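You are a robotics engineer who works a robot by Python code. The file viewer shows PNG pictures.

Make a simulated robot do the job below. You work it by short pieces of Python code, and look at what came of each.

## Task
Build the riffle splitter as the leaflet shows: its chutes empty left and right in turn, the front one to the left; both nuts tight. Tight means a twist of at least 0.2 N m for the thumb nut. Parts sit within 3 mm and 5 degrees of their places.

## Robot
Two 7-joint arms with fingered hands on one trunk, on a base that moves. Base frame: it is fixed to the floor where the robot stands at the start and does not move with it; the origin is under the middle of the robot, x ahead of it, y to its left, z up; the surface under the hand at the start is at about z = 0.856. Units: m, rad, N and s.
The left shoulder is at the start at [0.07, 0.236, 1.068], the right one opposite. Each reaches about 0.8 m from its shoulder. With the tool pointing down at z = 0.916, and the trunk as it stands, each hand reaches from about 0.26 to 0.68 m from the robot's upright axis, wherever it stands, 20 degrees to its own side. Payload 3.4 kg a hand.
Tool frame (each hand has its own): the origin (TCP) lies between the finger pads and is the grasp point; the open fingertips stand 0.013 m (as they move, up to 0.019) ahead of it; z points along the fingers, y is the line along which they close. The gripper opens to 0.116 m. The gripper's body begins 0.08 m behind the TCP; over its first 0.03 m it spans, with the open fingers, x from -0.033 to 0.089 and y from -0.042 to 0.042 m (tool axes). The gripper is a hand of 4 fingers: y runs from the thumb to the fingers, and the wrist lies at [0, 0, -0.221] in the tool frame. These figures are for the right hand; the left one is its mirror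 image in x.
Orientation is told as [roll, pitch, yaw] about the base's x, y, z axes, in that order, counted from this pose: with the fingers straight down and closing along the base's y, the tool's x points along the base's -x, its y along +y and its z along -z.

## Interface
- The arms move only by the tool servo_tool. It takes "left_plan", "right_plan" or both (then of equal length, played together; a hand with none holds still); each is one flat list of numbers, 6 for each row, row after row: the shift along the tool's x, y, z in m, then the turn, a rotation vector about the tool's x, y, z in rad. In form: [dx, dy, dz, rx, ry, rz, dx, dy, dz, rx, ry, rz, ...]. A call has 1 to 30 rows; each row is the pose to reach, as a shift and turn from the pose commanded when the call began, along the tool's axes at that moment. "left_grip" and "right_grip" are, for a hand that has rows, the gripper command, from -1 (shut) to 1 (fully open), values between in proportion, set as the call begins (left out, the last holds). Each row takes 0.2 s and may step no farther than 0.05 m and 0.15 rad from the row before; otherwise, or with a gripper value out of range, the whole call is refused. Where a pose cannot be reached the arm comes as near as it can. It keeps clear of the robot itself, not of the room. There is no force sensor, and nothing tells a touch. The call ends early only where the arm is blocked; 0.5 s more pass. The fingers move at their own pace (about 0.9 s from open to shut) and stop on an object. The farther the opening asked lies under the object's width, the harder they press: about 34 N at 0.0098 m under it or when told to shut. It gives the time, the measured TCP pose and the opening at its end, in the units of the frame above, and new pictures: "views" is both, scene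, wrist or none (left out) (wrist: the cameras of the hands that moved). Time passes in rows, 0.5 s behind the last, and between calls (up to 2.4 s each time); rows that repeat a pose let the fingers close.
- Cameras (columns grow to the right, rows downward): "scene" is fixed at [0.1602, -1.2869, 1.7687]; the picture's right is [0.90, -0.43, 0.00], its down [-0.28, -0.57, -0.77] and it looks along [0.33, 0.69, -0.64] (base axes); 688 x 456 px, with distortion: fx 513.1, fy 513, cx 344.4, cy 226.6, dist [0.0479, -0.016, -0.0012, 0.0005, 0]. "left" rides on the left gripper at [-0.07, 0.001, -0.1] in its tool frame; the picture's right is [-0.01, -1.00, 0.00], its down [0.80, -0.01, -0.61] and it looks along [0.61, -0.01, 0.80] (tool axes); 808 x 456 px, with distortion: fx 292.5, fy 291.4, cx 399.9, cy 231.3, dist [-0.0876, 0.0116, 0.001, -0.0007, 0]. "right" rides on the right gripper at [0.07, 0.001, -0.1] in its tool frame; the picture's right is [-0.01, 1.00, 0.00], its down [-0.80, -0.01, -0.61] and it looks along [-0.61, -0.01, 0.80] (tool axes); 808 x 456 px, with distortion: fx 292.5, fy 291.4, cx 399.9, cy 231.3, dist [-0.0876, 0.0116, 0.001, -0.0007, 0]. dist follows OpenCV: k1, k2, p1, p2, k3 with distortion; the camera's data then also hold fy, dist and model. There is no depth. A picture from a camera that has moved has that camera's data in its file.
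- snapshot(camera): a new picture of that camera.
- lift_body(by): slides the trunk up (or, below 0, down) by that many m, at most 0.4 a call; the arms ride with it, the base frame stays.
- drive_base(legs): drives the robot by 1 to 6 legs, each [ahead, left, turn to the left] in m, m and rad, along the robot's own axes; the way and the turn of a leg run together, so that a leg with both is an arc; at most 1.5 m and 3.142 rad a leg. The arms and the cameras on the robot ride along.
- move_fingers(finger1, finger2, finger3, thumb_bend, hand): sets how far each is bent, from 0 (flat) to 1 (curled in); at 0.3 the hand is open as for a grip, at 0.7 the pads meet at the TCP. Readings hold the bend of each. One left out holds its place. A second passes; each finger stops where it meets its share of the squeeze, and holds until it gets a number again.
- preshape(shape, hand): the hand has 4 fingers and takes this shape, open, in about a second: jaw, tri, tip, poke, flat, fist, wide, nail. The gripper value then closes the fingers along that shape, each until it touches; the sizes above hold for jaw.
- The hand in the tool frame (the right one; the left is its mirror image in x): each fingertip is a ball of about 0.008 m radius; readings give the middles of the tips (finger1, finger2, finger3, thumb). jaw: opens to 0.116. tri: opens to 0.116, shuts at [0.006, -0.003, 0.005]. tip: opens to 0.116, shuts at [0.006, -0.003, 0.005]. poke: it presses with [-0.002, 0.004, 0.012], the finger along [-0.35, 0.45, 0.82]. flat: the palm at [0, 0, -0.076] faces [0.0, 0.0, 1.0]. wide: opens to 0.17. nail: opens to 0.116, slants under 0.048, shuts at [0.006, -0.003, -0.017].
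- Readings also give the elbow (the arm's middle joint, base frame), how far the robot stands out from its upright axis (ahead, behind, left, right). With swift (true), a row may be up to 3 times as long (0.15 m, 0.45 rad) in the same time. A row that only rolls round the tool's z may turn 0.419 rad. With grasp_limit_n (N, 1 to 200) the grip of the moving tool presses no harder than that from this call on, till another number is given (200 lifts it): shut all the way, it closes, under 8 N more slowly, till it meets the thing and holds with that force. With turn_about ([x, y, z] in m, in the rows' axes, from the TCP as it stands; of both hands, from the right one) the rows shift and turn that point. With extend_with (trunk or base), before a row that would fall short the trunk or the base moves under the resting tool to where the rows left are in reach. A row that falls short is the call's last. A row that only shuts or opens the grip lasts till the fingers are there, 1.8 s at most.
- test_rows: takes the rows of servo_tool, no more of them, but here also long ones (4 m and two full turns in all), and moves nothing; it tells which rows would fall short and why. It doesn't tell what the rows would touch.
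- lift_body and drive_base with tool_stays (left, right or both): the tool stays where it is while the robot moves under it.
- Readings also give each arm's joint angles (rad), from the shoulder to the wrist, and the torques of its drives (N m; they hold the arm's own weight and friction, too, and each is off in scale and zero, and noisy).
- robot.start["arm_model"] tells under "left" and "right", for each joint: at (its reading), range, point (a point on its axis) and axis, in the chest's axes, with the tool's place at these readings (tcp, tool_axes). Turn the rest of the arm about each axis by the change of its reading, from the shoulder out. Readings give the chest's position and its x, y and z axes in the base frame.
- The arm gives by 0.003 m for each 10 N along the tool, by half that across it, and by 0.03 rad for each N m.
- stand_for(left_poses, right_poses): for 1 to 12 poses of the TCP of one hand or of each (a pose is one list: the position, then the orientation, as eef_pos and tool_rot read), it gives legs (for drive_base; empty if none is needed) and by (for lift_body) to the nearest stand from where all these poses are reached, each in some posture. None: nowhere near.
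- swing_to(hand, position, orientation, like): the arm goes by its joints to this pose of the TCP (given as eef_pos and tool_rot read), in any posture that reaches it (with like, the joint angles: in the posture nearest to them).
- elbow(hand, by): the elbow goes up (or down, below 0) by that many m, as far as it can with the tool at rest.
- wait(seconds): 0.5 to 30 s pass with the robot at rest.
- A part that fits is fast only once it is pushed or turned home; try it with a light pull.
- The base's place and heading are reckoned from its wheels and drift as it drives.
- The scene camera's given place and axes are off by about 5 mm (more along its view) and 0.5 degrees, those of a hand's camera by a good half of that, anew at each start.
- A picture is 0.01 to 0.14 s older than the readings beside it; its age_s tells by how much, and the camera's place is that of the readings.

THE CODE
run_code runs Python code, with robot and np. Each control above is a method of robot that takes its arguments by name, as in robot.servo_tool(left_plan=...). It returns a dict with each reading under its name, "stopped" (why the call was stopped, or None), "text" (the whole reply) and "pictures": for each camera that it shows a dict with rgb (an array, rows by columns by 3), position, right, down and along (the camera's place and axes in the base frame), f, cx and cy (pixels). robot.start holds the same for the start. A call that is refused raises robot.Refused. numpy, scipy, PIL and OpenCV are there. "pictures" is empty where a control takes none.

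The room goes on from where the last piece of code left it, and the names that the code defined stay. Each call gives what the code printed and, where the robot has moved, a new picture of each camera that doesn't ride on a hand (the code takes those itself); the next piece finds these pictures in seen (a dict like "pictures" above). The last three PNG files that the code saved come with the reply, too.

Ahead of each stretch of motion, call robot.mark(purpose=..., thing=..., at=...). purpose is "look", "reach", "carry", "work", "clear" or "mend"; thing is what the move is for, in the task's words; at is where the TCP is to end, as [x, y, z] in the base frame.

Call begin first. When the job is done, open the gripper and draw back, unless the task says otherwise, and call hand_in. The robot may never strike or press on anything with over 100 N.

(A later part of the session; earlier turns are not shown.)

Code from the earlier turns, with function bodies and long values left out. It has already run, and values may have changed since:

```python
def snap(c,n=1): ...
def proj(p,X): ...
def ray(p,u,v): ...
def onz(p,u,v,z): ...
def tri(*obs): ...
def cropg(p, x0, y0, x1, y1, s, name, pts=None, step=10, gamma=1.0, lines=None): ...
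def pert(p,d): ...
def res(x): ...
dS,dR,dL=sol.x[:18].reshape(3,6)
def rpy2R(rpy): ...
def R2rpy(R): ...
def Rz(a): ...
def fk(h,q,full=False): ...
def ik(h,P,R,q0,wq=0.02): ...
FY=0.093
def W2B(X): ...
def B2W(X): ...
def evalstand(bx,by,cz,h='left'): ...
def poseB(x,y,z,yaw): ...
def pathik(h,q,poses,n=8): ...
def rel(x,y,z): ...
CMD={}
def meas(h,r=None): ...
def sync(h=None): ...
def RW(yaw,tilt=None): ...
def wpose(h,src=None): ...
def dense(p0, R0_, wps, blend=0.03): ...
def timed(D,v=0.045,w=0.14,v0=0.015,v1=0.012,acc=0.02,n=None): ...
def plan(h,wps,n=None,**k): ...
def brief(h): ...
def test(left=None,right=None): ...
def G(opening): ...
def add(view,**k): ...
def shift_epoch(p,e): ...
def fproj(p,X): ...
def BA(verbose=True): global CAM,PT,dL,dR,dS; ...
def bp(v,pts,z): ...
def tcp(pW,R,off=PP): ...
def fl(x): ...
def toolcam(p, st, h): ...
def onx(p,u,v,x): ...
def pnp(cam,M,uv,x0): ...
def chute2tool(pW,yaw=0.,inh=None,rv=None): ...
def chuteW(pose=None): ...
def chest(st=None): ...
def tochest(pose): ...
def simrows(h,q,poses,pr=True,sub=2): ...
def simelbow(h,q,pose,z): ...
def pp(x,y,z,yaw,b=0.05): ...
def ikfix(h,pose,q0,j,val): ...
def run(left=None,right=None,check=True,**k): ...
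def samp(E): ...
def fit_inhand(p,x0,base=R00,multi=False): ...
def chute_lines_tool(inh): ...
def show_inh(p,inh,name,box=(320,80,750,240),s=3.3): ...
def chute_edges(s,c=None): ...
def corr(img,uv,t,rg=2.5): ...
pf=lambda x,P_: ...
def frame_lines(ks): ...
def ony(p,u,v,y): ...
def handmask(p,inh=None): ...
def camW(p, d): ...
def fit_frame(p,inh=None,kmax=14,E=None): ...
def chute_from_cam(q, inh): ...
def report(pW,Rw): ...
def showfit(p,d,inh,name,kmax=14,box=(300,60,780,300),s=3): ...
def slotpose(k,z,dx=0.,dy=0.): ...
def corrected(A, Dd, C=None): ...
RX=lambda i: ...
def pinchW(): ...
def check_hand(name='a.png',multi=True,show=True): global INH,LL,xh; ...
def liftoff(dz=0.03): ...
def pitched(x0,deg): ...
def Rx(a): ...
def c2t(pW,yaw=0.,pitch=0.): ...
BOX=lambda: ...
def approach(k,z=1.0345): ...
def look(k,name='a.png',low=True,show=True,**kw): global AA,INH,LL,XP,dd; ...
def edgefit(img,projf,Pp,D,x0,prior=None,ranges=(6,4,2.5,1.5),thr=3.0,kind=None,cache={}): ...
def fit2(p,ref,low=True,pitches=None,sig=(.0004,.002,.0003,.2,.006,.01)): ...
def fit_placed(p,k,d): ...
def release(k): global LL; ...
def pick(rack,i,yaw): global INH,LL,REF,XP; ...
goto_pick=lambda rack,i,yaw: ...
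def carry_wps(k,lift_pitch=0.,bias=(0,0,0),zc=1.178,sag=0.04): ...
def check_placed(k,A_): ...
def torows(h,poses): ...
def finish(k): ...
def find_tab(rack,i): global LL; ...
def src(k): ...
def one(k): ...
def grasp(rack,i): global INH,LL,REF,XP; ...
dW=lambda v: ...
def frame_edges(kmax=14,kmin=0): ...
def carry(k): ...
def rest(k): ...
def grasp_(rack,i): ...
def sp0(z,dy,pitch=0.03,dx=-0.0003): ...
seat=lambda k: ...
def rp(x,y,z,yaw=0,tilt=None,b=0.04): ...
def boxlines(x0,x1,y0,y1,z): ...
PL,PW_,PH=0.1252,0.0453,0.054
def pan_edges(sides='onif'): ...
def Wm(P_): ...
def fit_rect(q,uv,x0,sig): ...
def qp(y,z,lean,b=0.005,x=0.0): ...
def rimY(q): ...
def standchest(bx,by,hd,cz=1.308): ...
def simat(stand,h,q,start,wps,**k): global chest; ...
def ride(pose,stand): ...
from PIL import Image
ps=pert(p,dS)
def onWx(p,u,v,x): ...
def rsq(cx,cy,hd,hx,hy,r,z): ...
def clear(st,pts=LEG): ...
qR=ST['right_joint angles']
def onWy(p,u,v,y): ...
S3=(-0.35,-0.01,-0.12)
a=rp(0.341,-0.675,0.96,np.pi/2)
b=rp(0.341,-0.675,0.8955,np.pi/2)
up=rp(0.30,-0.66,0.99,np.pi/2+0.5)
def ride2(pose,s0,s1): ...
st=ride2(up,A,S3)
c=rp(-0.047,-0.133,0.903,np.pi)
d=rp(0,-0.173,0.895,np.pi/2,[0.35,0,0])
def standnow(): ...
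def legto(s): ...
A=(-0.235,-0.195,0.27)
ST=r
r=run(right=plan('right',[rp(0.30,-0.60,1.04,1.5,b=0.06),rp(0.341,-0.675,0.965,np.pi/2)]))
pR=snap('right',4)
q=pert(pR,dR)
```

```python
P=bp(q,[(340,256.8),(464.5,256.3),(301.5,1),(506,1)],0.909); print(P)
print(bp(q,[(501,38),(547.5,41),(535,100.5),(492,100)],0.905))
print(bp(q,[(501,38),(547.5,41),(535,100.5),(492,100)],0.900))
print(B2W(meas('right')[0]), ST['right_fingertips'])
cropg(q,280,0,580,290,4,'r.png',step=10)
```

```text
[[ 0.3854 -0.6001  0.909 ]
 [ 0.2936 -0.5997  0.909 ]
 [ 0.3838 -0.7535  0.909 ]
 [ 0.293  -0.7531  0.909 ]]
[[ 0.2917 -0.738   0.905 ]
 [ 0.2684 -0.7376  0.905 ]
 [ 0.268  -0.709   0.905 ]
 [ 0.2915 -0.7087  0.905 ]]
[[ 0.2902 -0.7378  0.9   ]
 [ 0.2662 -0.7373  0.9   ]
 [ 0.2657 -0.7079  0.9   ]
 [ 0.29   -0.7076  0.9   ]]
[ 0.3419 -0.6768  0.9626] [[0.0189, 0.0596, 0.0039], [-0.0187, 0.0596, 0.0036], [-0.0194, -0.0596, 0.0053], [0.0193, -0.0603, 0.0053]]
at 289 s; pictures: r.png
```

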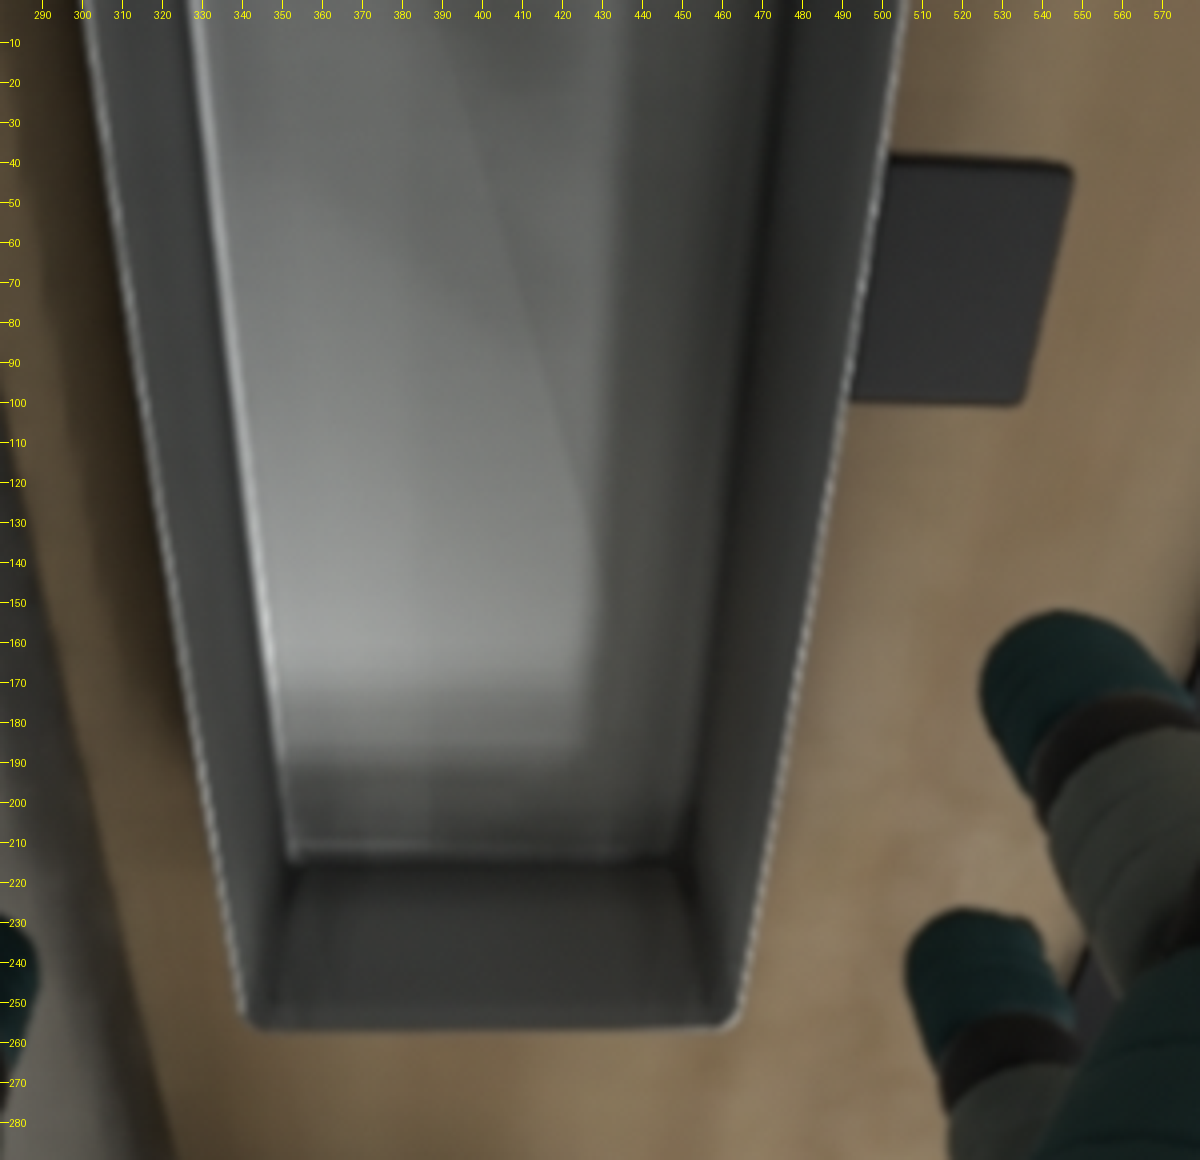

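```python
r=run(right=plan('right',[rp(0.3385,-0.675,0.945,np.pi/2-0.009,b=0.01),rp(0.3385,-0.675,0.897,np.pi/2-0.009)],v=0.025,v1=0.008))
pR=snap('right',2); q=pert(pR,dR)
cropg(q,100,0,700,400,2.5,'r.png',step=50)
```

```text
t=290.2 right W [ 0.3404 -0.6757  0.8934] [ 0.003 -0.002  1.561] err [ 1.9 -0.7 -3.6] open 0.1043 q [1.332, 1.141, -2.042, 0.787, -1.112, 1.028, -0.194] stopped None
at 290 s; pictures: scene, r.png
```

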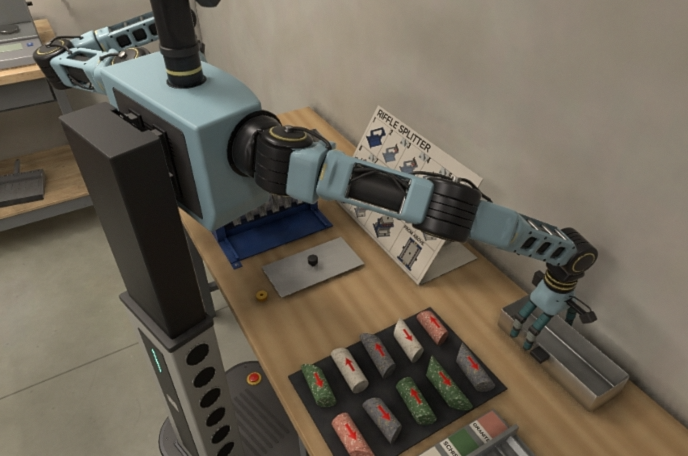

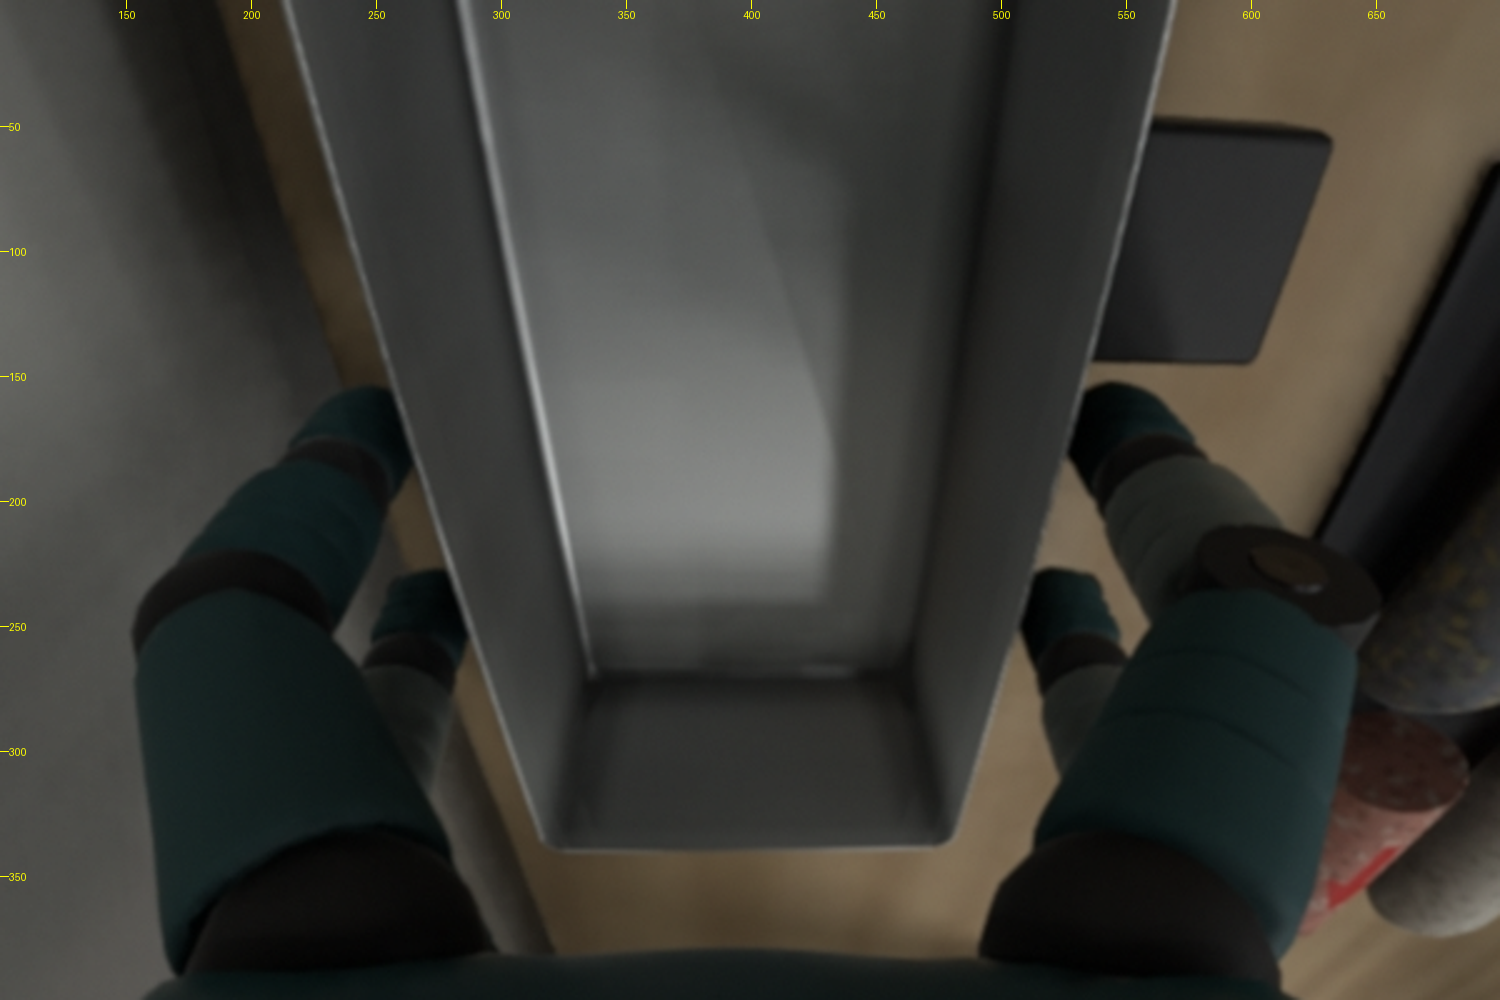

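```python
q_pre=q; ST_pre=ST
r=run(right=[CMD['right']],right_grip=-1)
print(ST['right_fingertips'])
pR1=snap('right',2); ST_g=ST
robot.mark(purpose='carry',thing='second pan',at=list(map(float,W2B([-0.047,-0.133,0.903]))))
r=run(right=plan('right',[rp(0.336,-0.674,0.95,np.pi/2,b=0.02),rp(0.29,-0.655,0.995,np.pi/2+0.12)],v=0.035,v0=0.008))
print(ST['right_fingertips'])
pR=snap('right',3); q=pert(pR,dR)
cropg(q,100,0,700,400,2.5,'r.png',step=50)
```

```text
t=291.7 right W [ 0.3407 -0.6758  0.8935] [ 0.003 -0.003  1.564] err [ 2.2 -0.8 -3.5] open 0.0843 q [1.332, 1.141, -2.04, 0.785, -1.112, 1.03, -0.195] stopped None
[[0.0196, 0.0507, 0.0052], [-0.0188, 0.0515, 0.0045], [-0.0183, -0.0502, 0.0044], [0.0196, -0.0498, 0.005]]
t=293.3 right W [ 0.2909 -0.6547  0.9959] [-0.001 -0.01   1.688] err [0.9 0.3 0.9] open 0.0844 q [1.696, 1.557, -1.979, 1.403, -1.511, 1.29, -0.021] stopped None
[[0.0196, 0.0507, 0.0052], [-0.0188, 0.0515, 0.0045], [-0.0183, -0.0502, 0.0044], [0.0196, -0.0498, 0.005]]
at 293 s; pictures: scene, r.png
```

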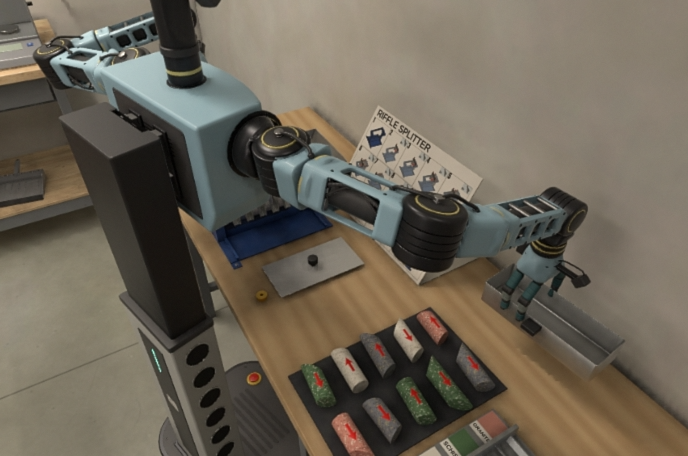

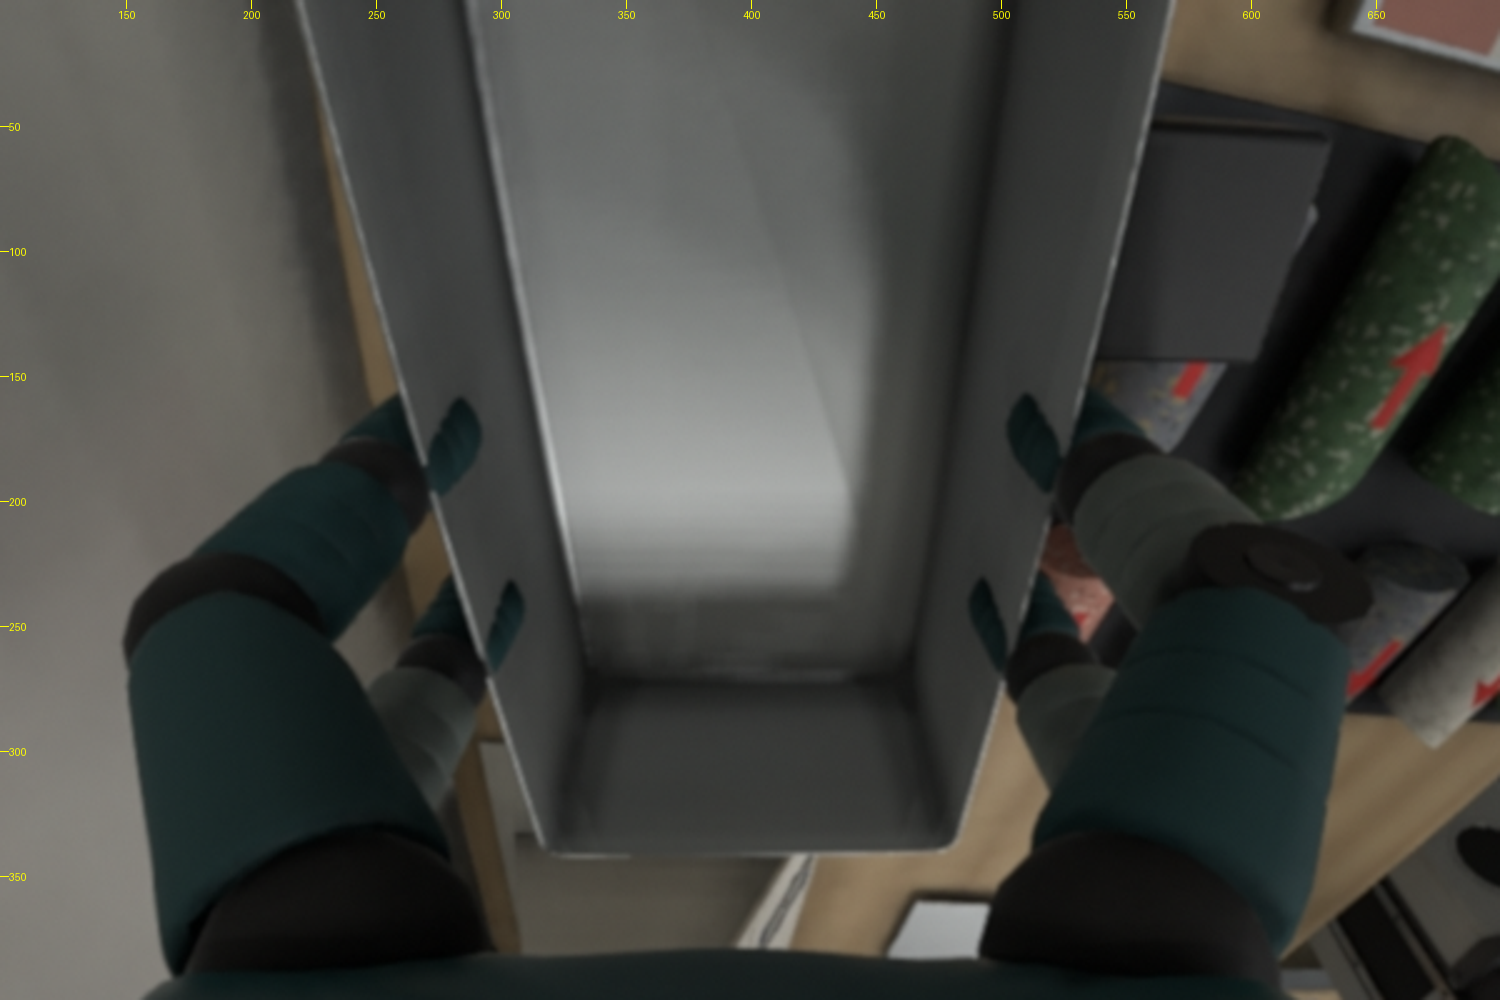

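```python
p=snap('scene',4); ps=pert(p,dS)
cropg(ps,420,390,560,456,10,'c.png',gamma=0.8)
cropg(q,560,0,808,120,6,'r.png',step=10,gamma=0.8)
im=Image.fromarray(robot.start['pictures']['right']['rgb']).crop((0,60,140,300)).resize((700,1200),Image.BICUBIC); im.save('st.png')
```

```text
at 293 s; pictures: c.png, r.png, st.png
```

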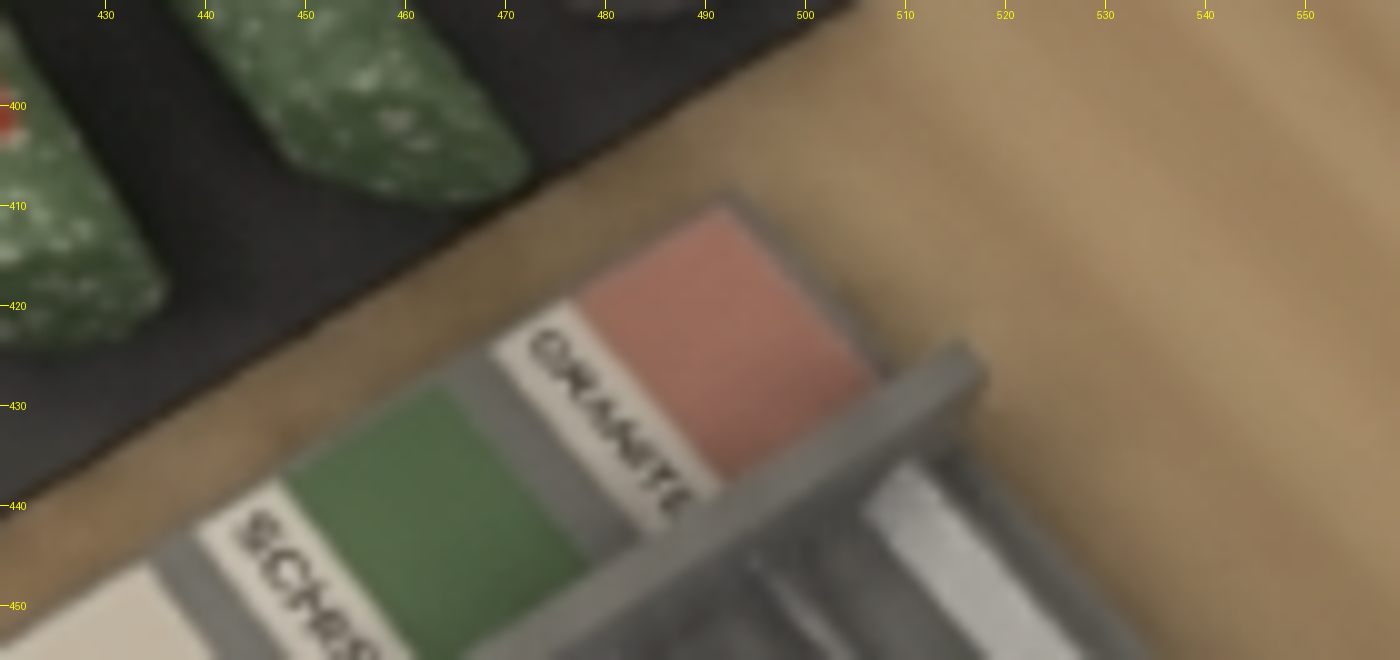

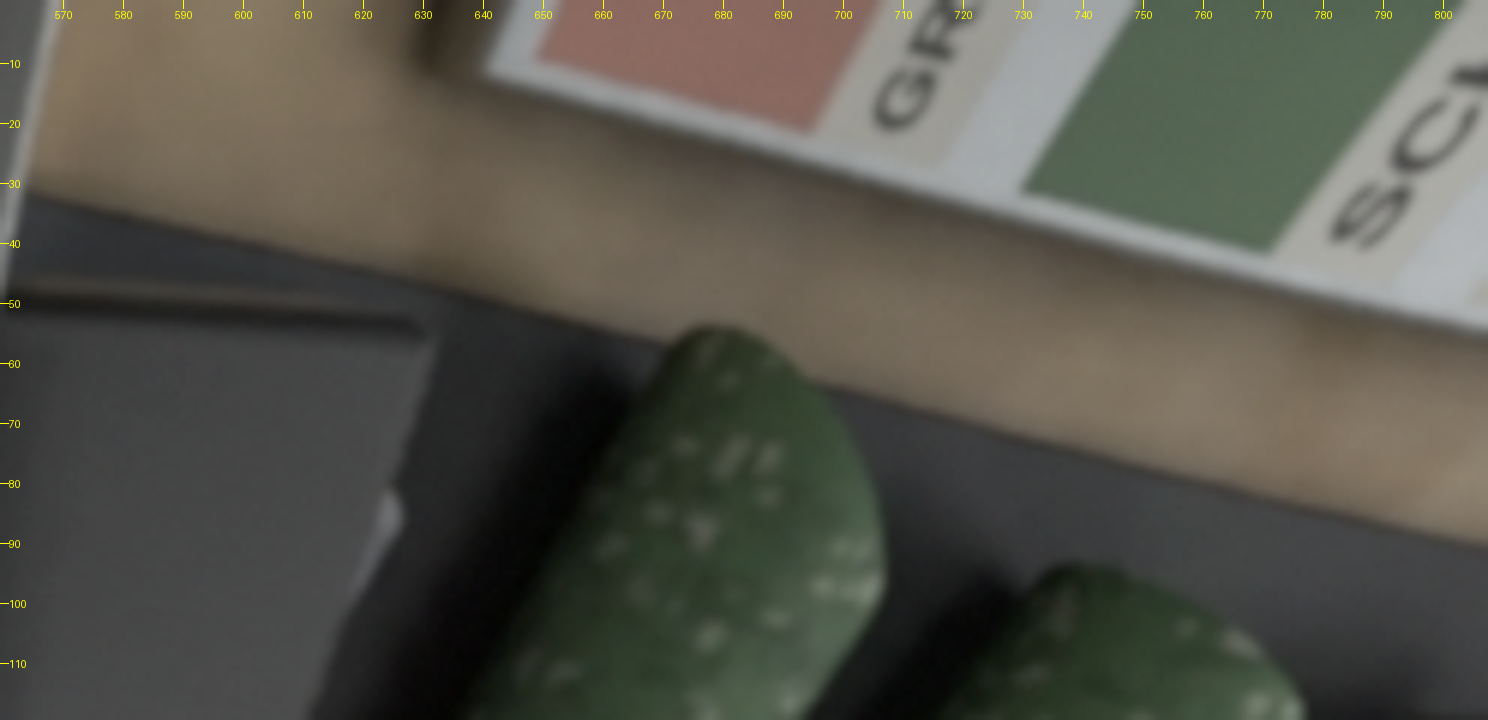

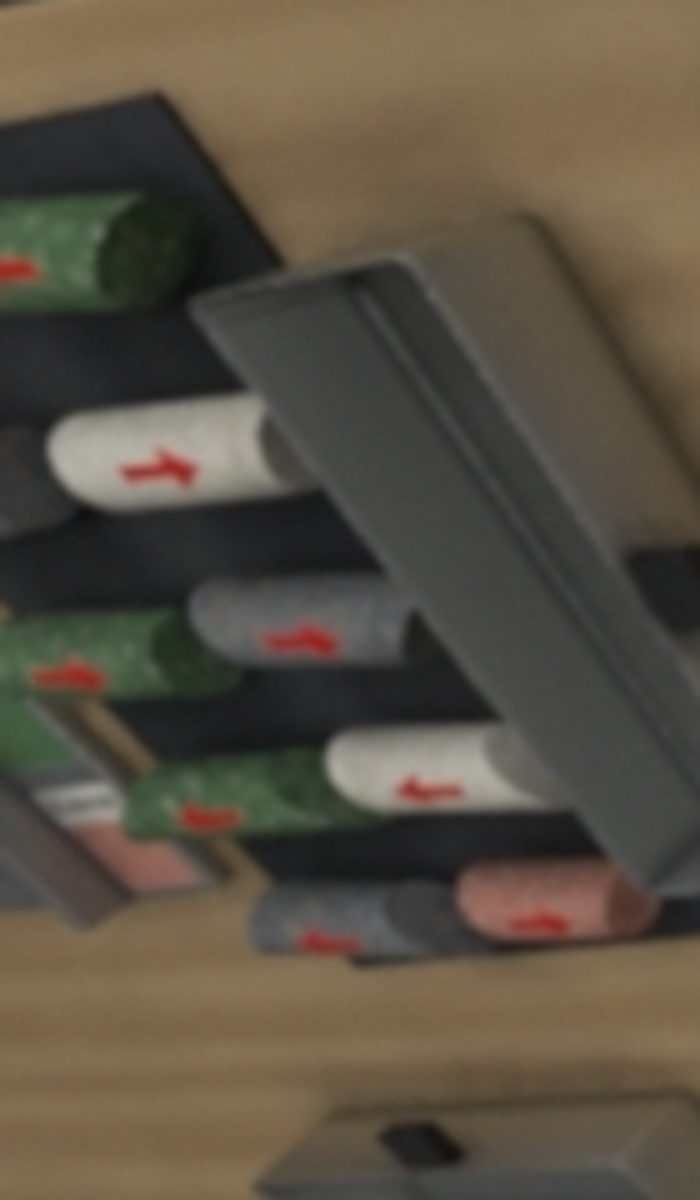

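```python
r0=pert(robot.start['pictures']['right'],dR)
X=tri((ps,517,426),(r0,17.5,245)); print(X if not isinstance(X,tuple) else (B2W(X[0]),X[1:]))
try: print(B2W(X))
except Exception as e: pass
S3=(-0.35,-0.01,-0.12); c=standnow()
for t in (0,.25,.5,.75,1):
    s=tuple(np.array(c)*(1-t)+np.array(S3)*t)
    pr_=ride2(meas('right'),c,s); pl_=ride2(meas('left'),c,s)
    print(round(clear(s),3),'R',B2W(pr_[0]).round(3),'far end',B2W(pr_[0]+pr_[1]@np.array([0.173,0,0])).round(3),'L',B2W(pl_[0]).round(3))
print(legto(S3))
```

```text
(array([ 0.1411, -0.81  ,  0.886 ]), ([array([ 0.1, -0.1]), array([-0. , -0.1])],))
0.052 R [ 0.291 -0.655  0.996] far end [ 0.311 -0.827  0.994] L [-0.056  0.288  1.121]
0.099 R [ 0.215 -0.657  0.996] far end [ 0.219 -0.83   0.994] L [-0.041  0.314  1.121]
0.139 R [ 0.135 -0.655  0.996] far end [ 0.122 -0.828  0.994] L [-0.028  0.336  1.121]
0.174 R [ 0.051 -0.648  0.996] far end [ 0.022 -0.819  0.994] L [-0.017  0.354  1.121]
0.215 R [-0.036 -0.636  0.996] far end [-0.081 -0.803  0.994] L [-0.009  0.368  1.121]
[-0.10520337916454792, 0.1888114618245467, -0.38]
at 293 s; pictures: none, as the robot has not moved
```

```python
r=robot.drive_base(legs=[legto(S3)]); ST=r; sync(); print(r['stopped'],standnow()); brief('right'); brief('left')
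pR=snap('right',3); q=pert(pR,dR)
pL=snap('left',3); ql=pert(pL,dL)
cropg(q,0,0,808,456,2,'r.png',step=50,lines=boxlines(-0.1505,0.1505,-0.078,0.078,1.027))
cropg(ql,0,0,808,456,2,'l.png',step=50,lines=boxlines(-0.1505,0.1505,-0.078,0.078,1.027))
```

```text
None (np.float64(-0.35274940490491624), np.float64(-0.014082340104005296), -0.105)
t=295.5 right W [-0.0296 -0.6336  0.9959] [-0.001 -0.001  1.324] err [0. 0. 0.] open 0.0843 q [1.695, 1.557, -1.977, 1.408, -1.522, 1.29, -0.012] stopped None
t=295.5 left W [-0.0165  0.3709  1.1212] [0.001 0.003 0.495] err [0. 0. 0.] open 0.042 q [1.988, 1.934, -1.785, 2.299, -1.559, 1.799, -0.588] stopped None
at 295 s; pictures: scene, r.png, l.png
```

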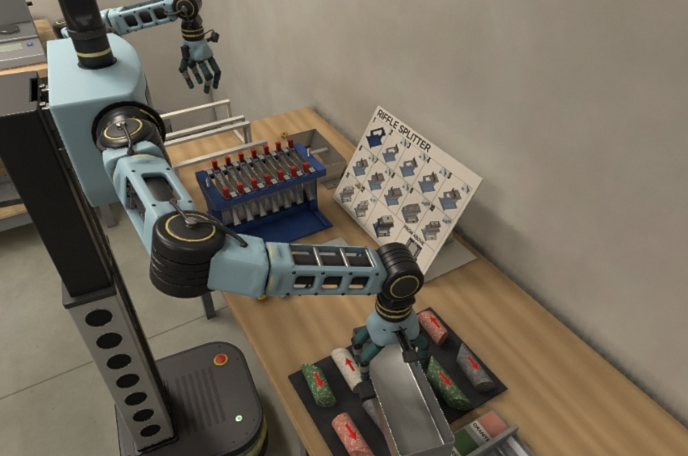

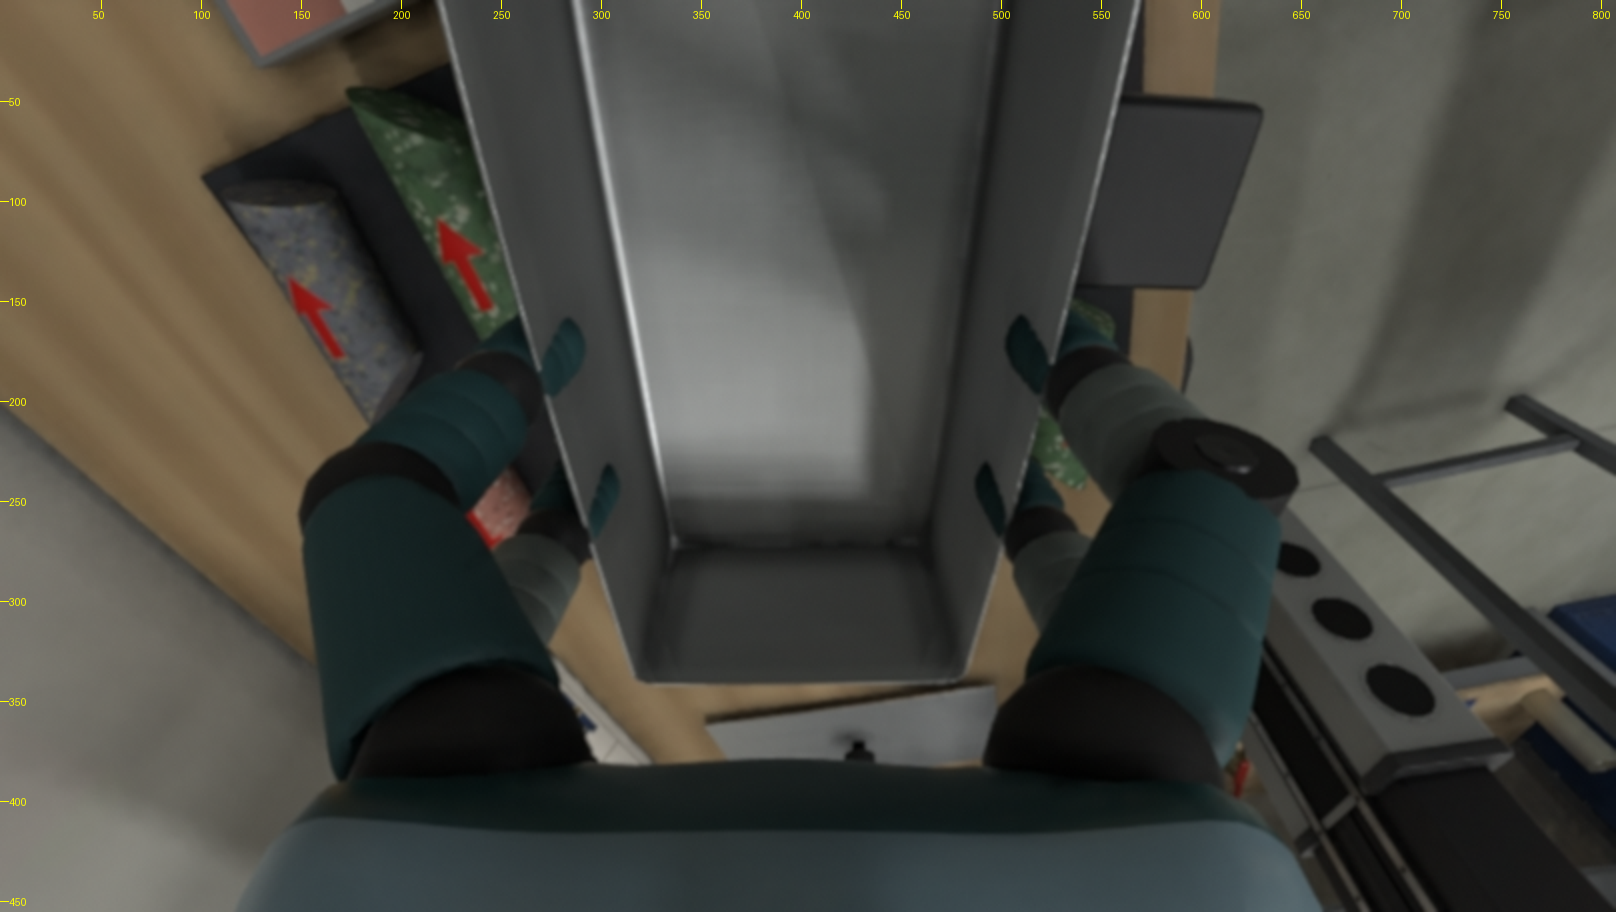

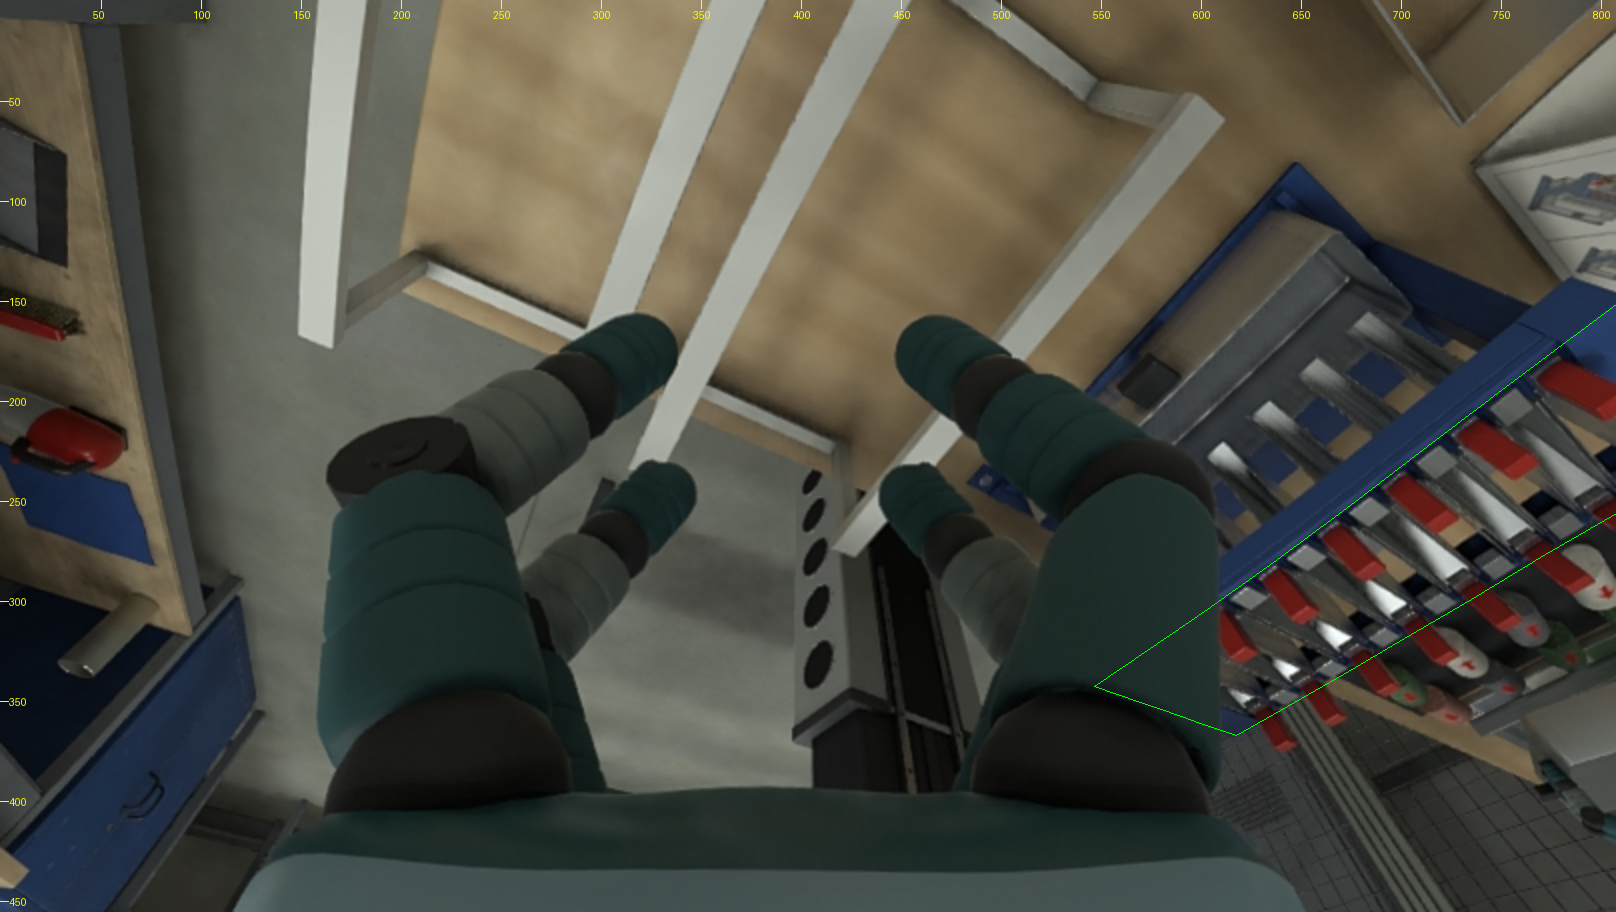

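```python
wps=[rp(-0.03,-0.42,0.985,2.55,b=0.08),rp(-0.045,-0.25,0.97,np.pi,b=0.05),rp(-0.047,-0.15,0.935,np.pi)]
pl=plan('right',wps); print(len(pl)); simrows('right',ST['right_joint angles'],pl)
for pose in pl:
    cs=[B2W(pose[0]+pose[1]@np.array([x,y,0.042])) for x in(-0.078,0.173) for y in(-0.046,0.07)]
    cs=np.array(cs); print(cs[:,0].min().round(3),cs[:,0].max().round(3),cs[:,1].min().round(3),cs[:,1].max().round(3),cs[:,2].min().round(3))
```

```text
17
[ 1.44  0.67 -1.98  2.17 -1.95  1.24 -0.09] maxerr 0.0 0.0 elbow [ 0.29 -0.39 -0.04]
-0.128 0.029 -0.799 -0.532 0.953
-0.108 0.02 -0.774 -0.518 0.952
-0.106 0.031 -0.754 -0.494 0.951
-0.115 0.053 -0.736 -0.466 0.95
-0.123 0.074 -0.715 -0.439 0.948
-0.128 0.092 -0.691 -0.415 0.947
-0.132 0.109 -0.663 -0.391 0.946
-0.135 0.122 -0.63 -0.368 0.945
-0.136 0.132 -0.592 -0.344 0.943
-0.136 0.139 -0.548 -0.319 0.941
-0.134 0.142 -0.499 -0.293 0.938
-0.132 0.141 -0.443 -0.263 0.935
-0.128 0.136 -0.383 -0.233 0.931
-0.125 0.13 -0.324 -0.198 0.924
-0.124 0.127 -0.276 -0.16 0.913
-0.125 0.126 -0.24 -0.124 0.9
-0.125 0.126 -0.22 -0.104 0.893
at 295 s; pictures: none, as the robot has not moved
```

```python
wps=[rp(-0.03,-0.42,0.985,2.55,b=0.08),rp(-0.045,-0.25,0.972,np.pi,b=0.05),rp(-0.047,-0.152,0.935,np.pi)]
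r=run(right=plan('right',wps))
pR=snap('right',4); q=pert(pR,dR)
L=boxlines(-0.1265,0.1265,-0.11,0.11,0.864)+boxlines(-0.1505,0.1505,-0.078,0.078,1.027)
cropg(q,0,0,808,456,2,'r.png',step=50,lines=L)
p=snap('scene',4); ps=pert(p,dS)
cropg(ps,190,140,400,320,6,'c.png')
```

```text
t=299.4 right W [-0.0431 -0.1525  0.9337] [ 0.004  -0.011   3.1372] err [ 3.9 -0.5 -1.3] open 0.084 q [1.442, 0.677, -1.984, 2.169, -1.943, 1.237, -0.096] stopped None
at 299 s; pictures: scene, r.png, c.png
```

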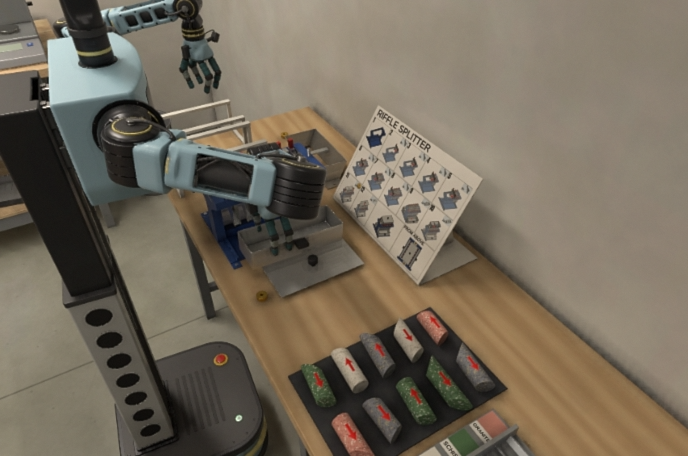

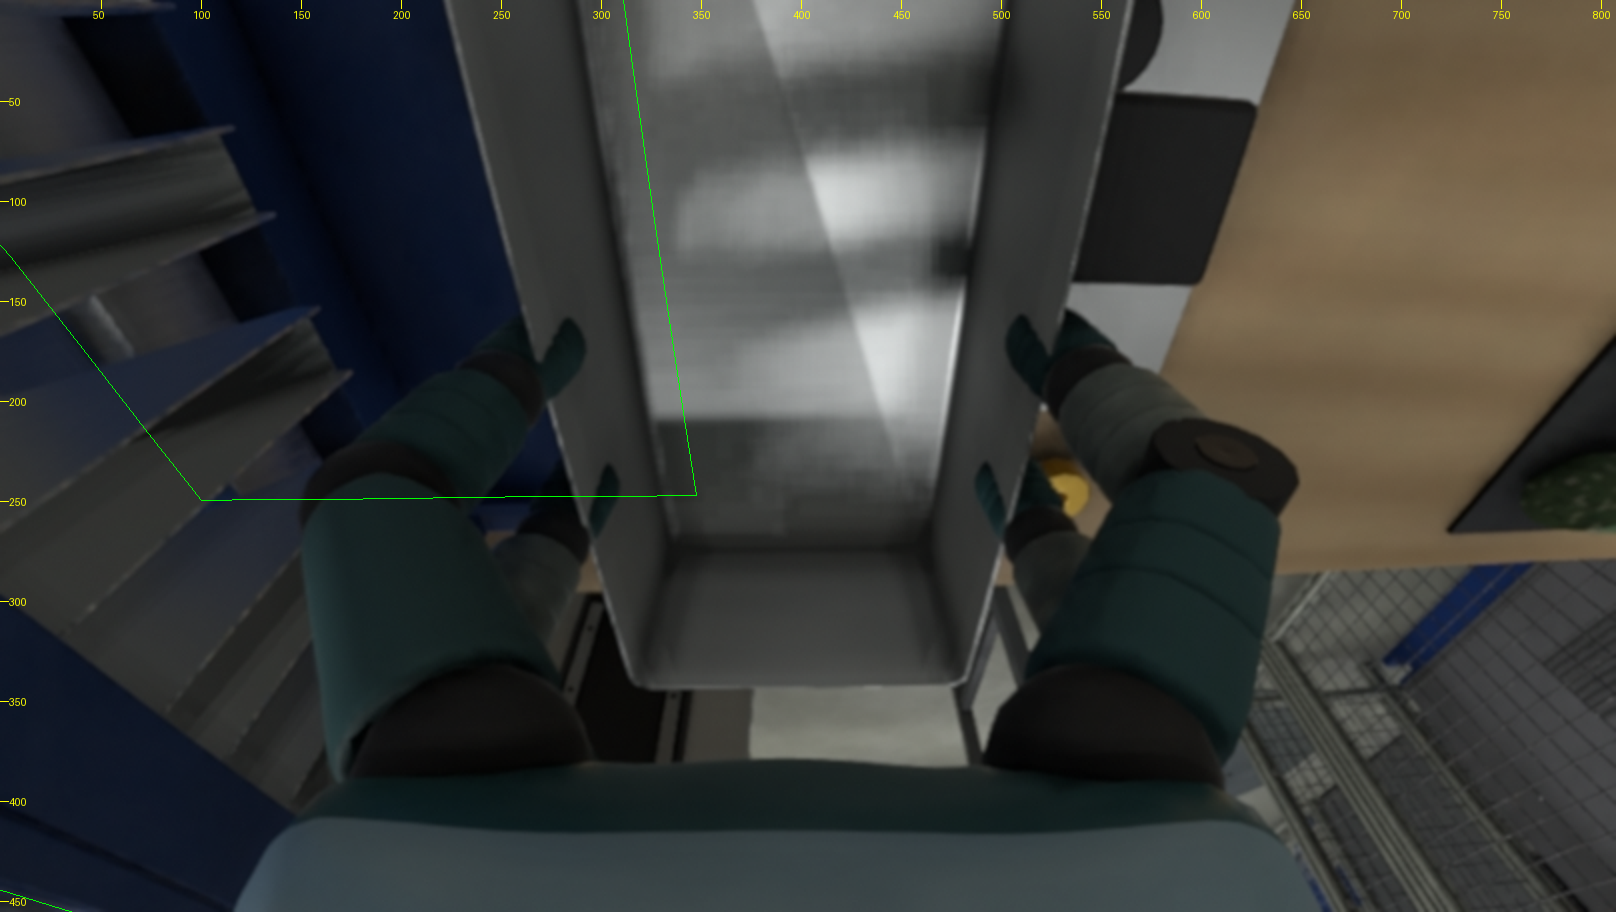

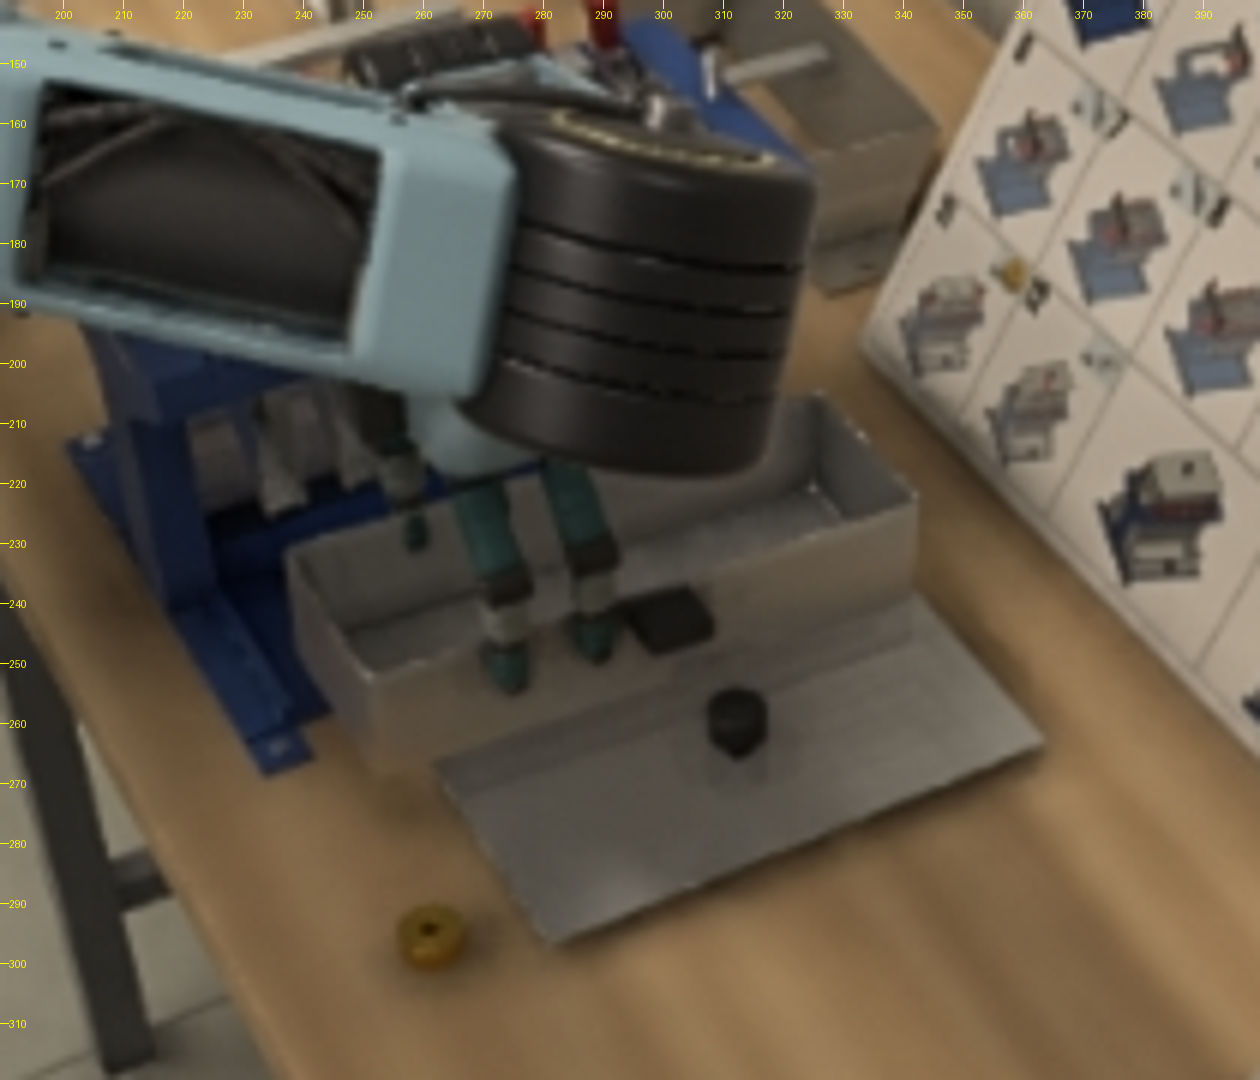

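```python
cropg(q,60,0,220,200,6,'r.png',step=10,gamma=0.7)
cropg(q,520,20,660,160,7,'r2.png',step=10,gamma=0.7)
cropg(ps,225,195,355,280,10,'c.png',step=5)
print(PL,PW_)
```

```text
0.1252 0.0453
at 299 s; pictures: r.png, r2.png, c.png
```

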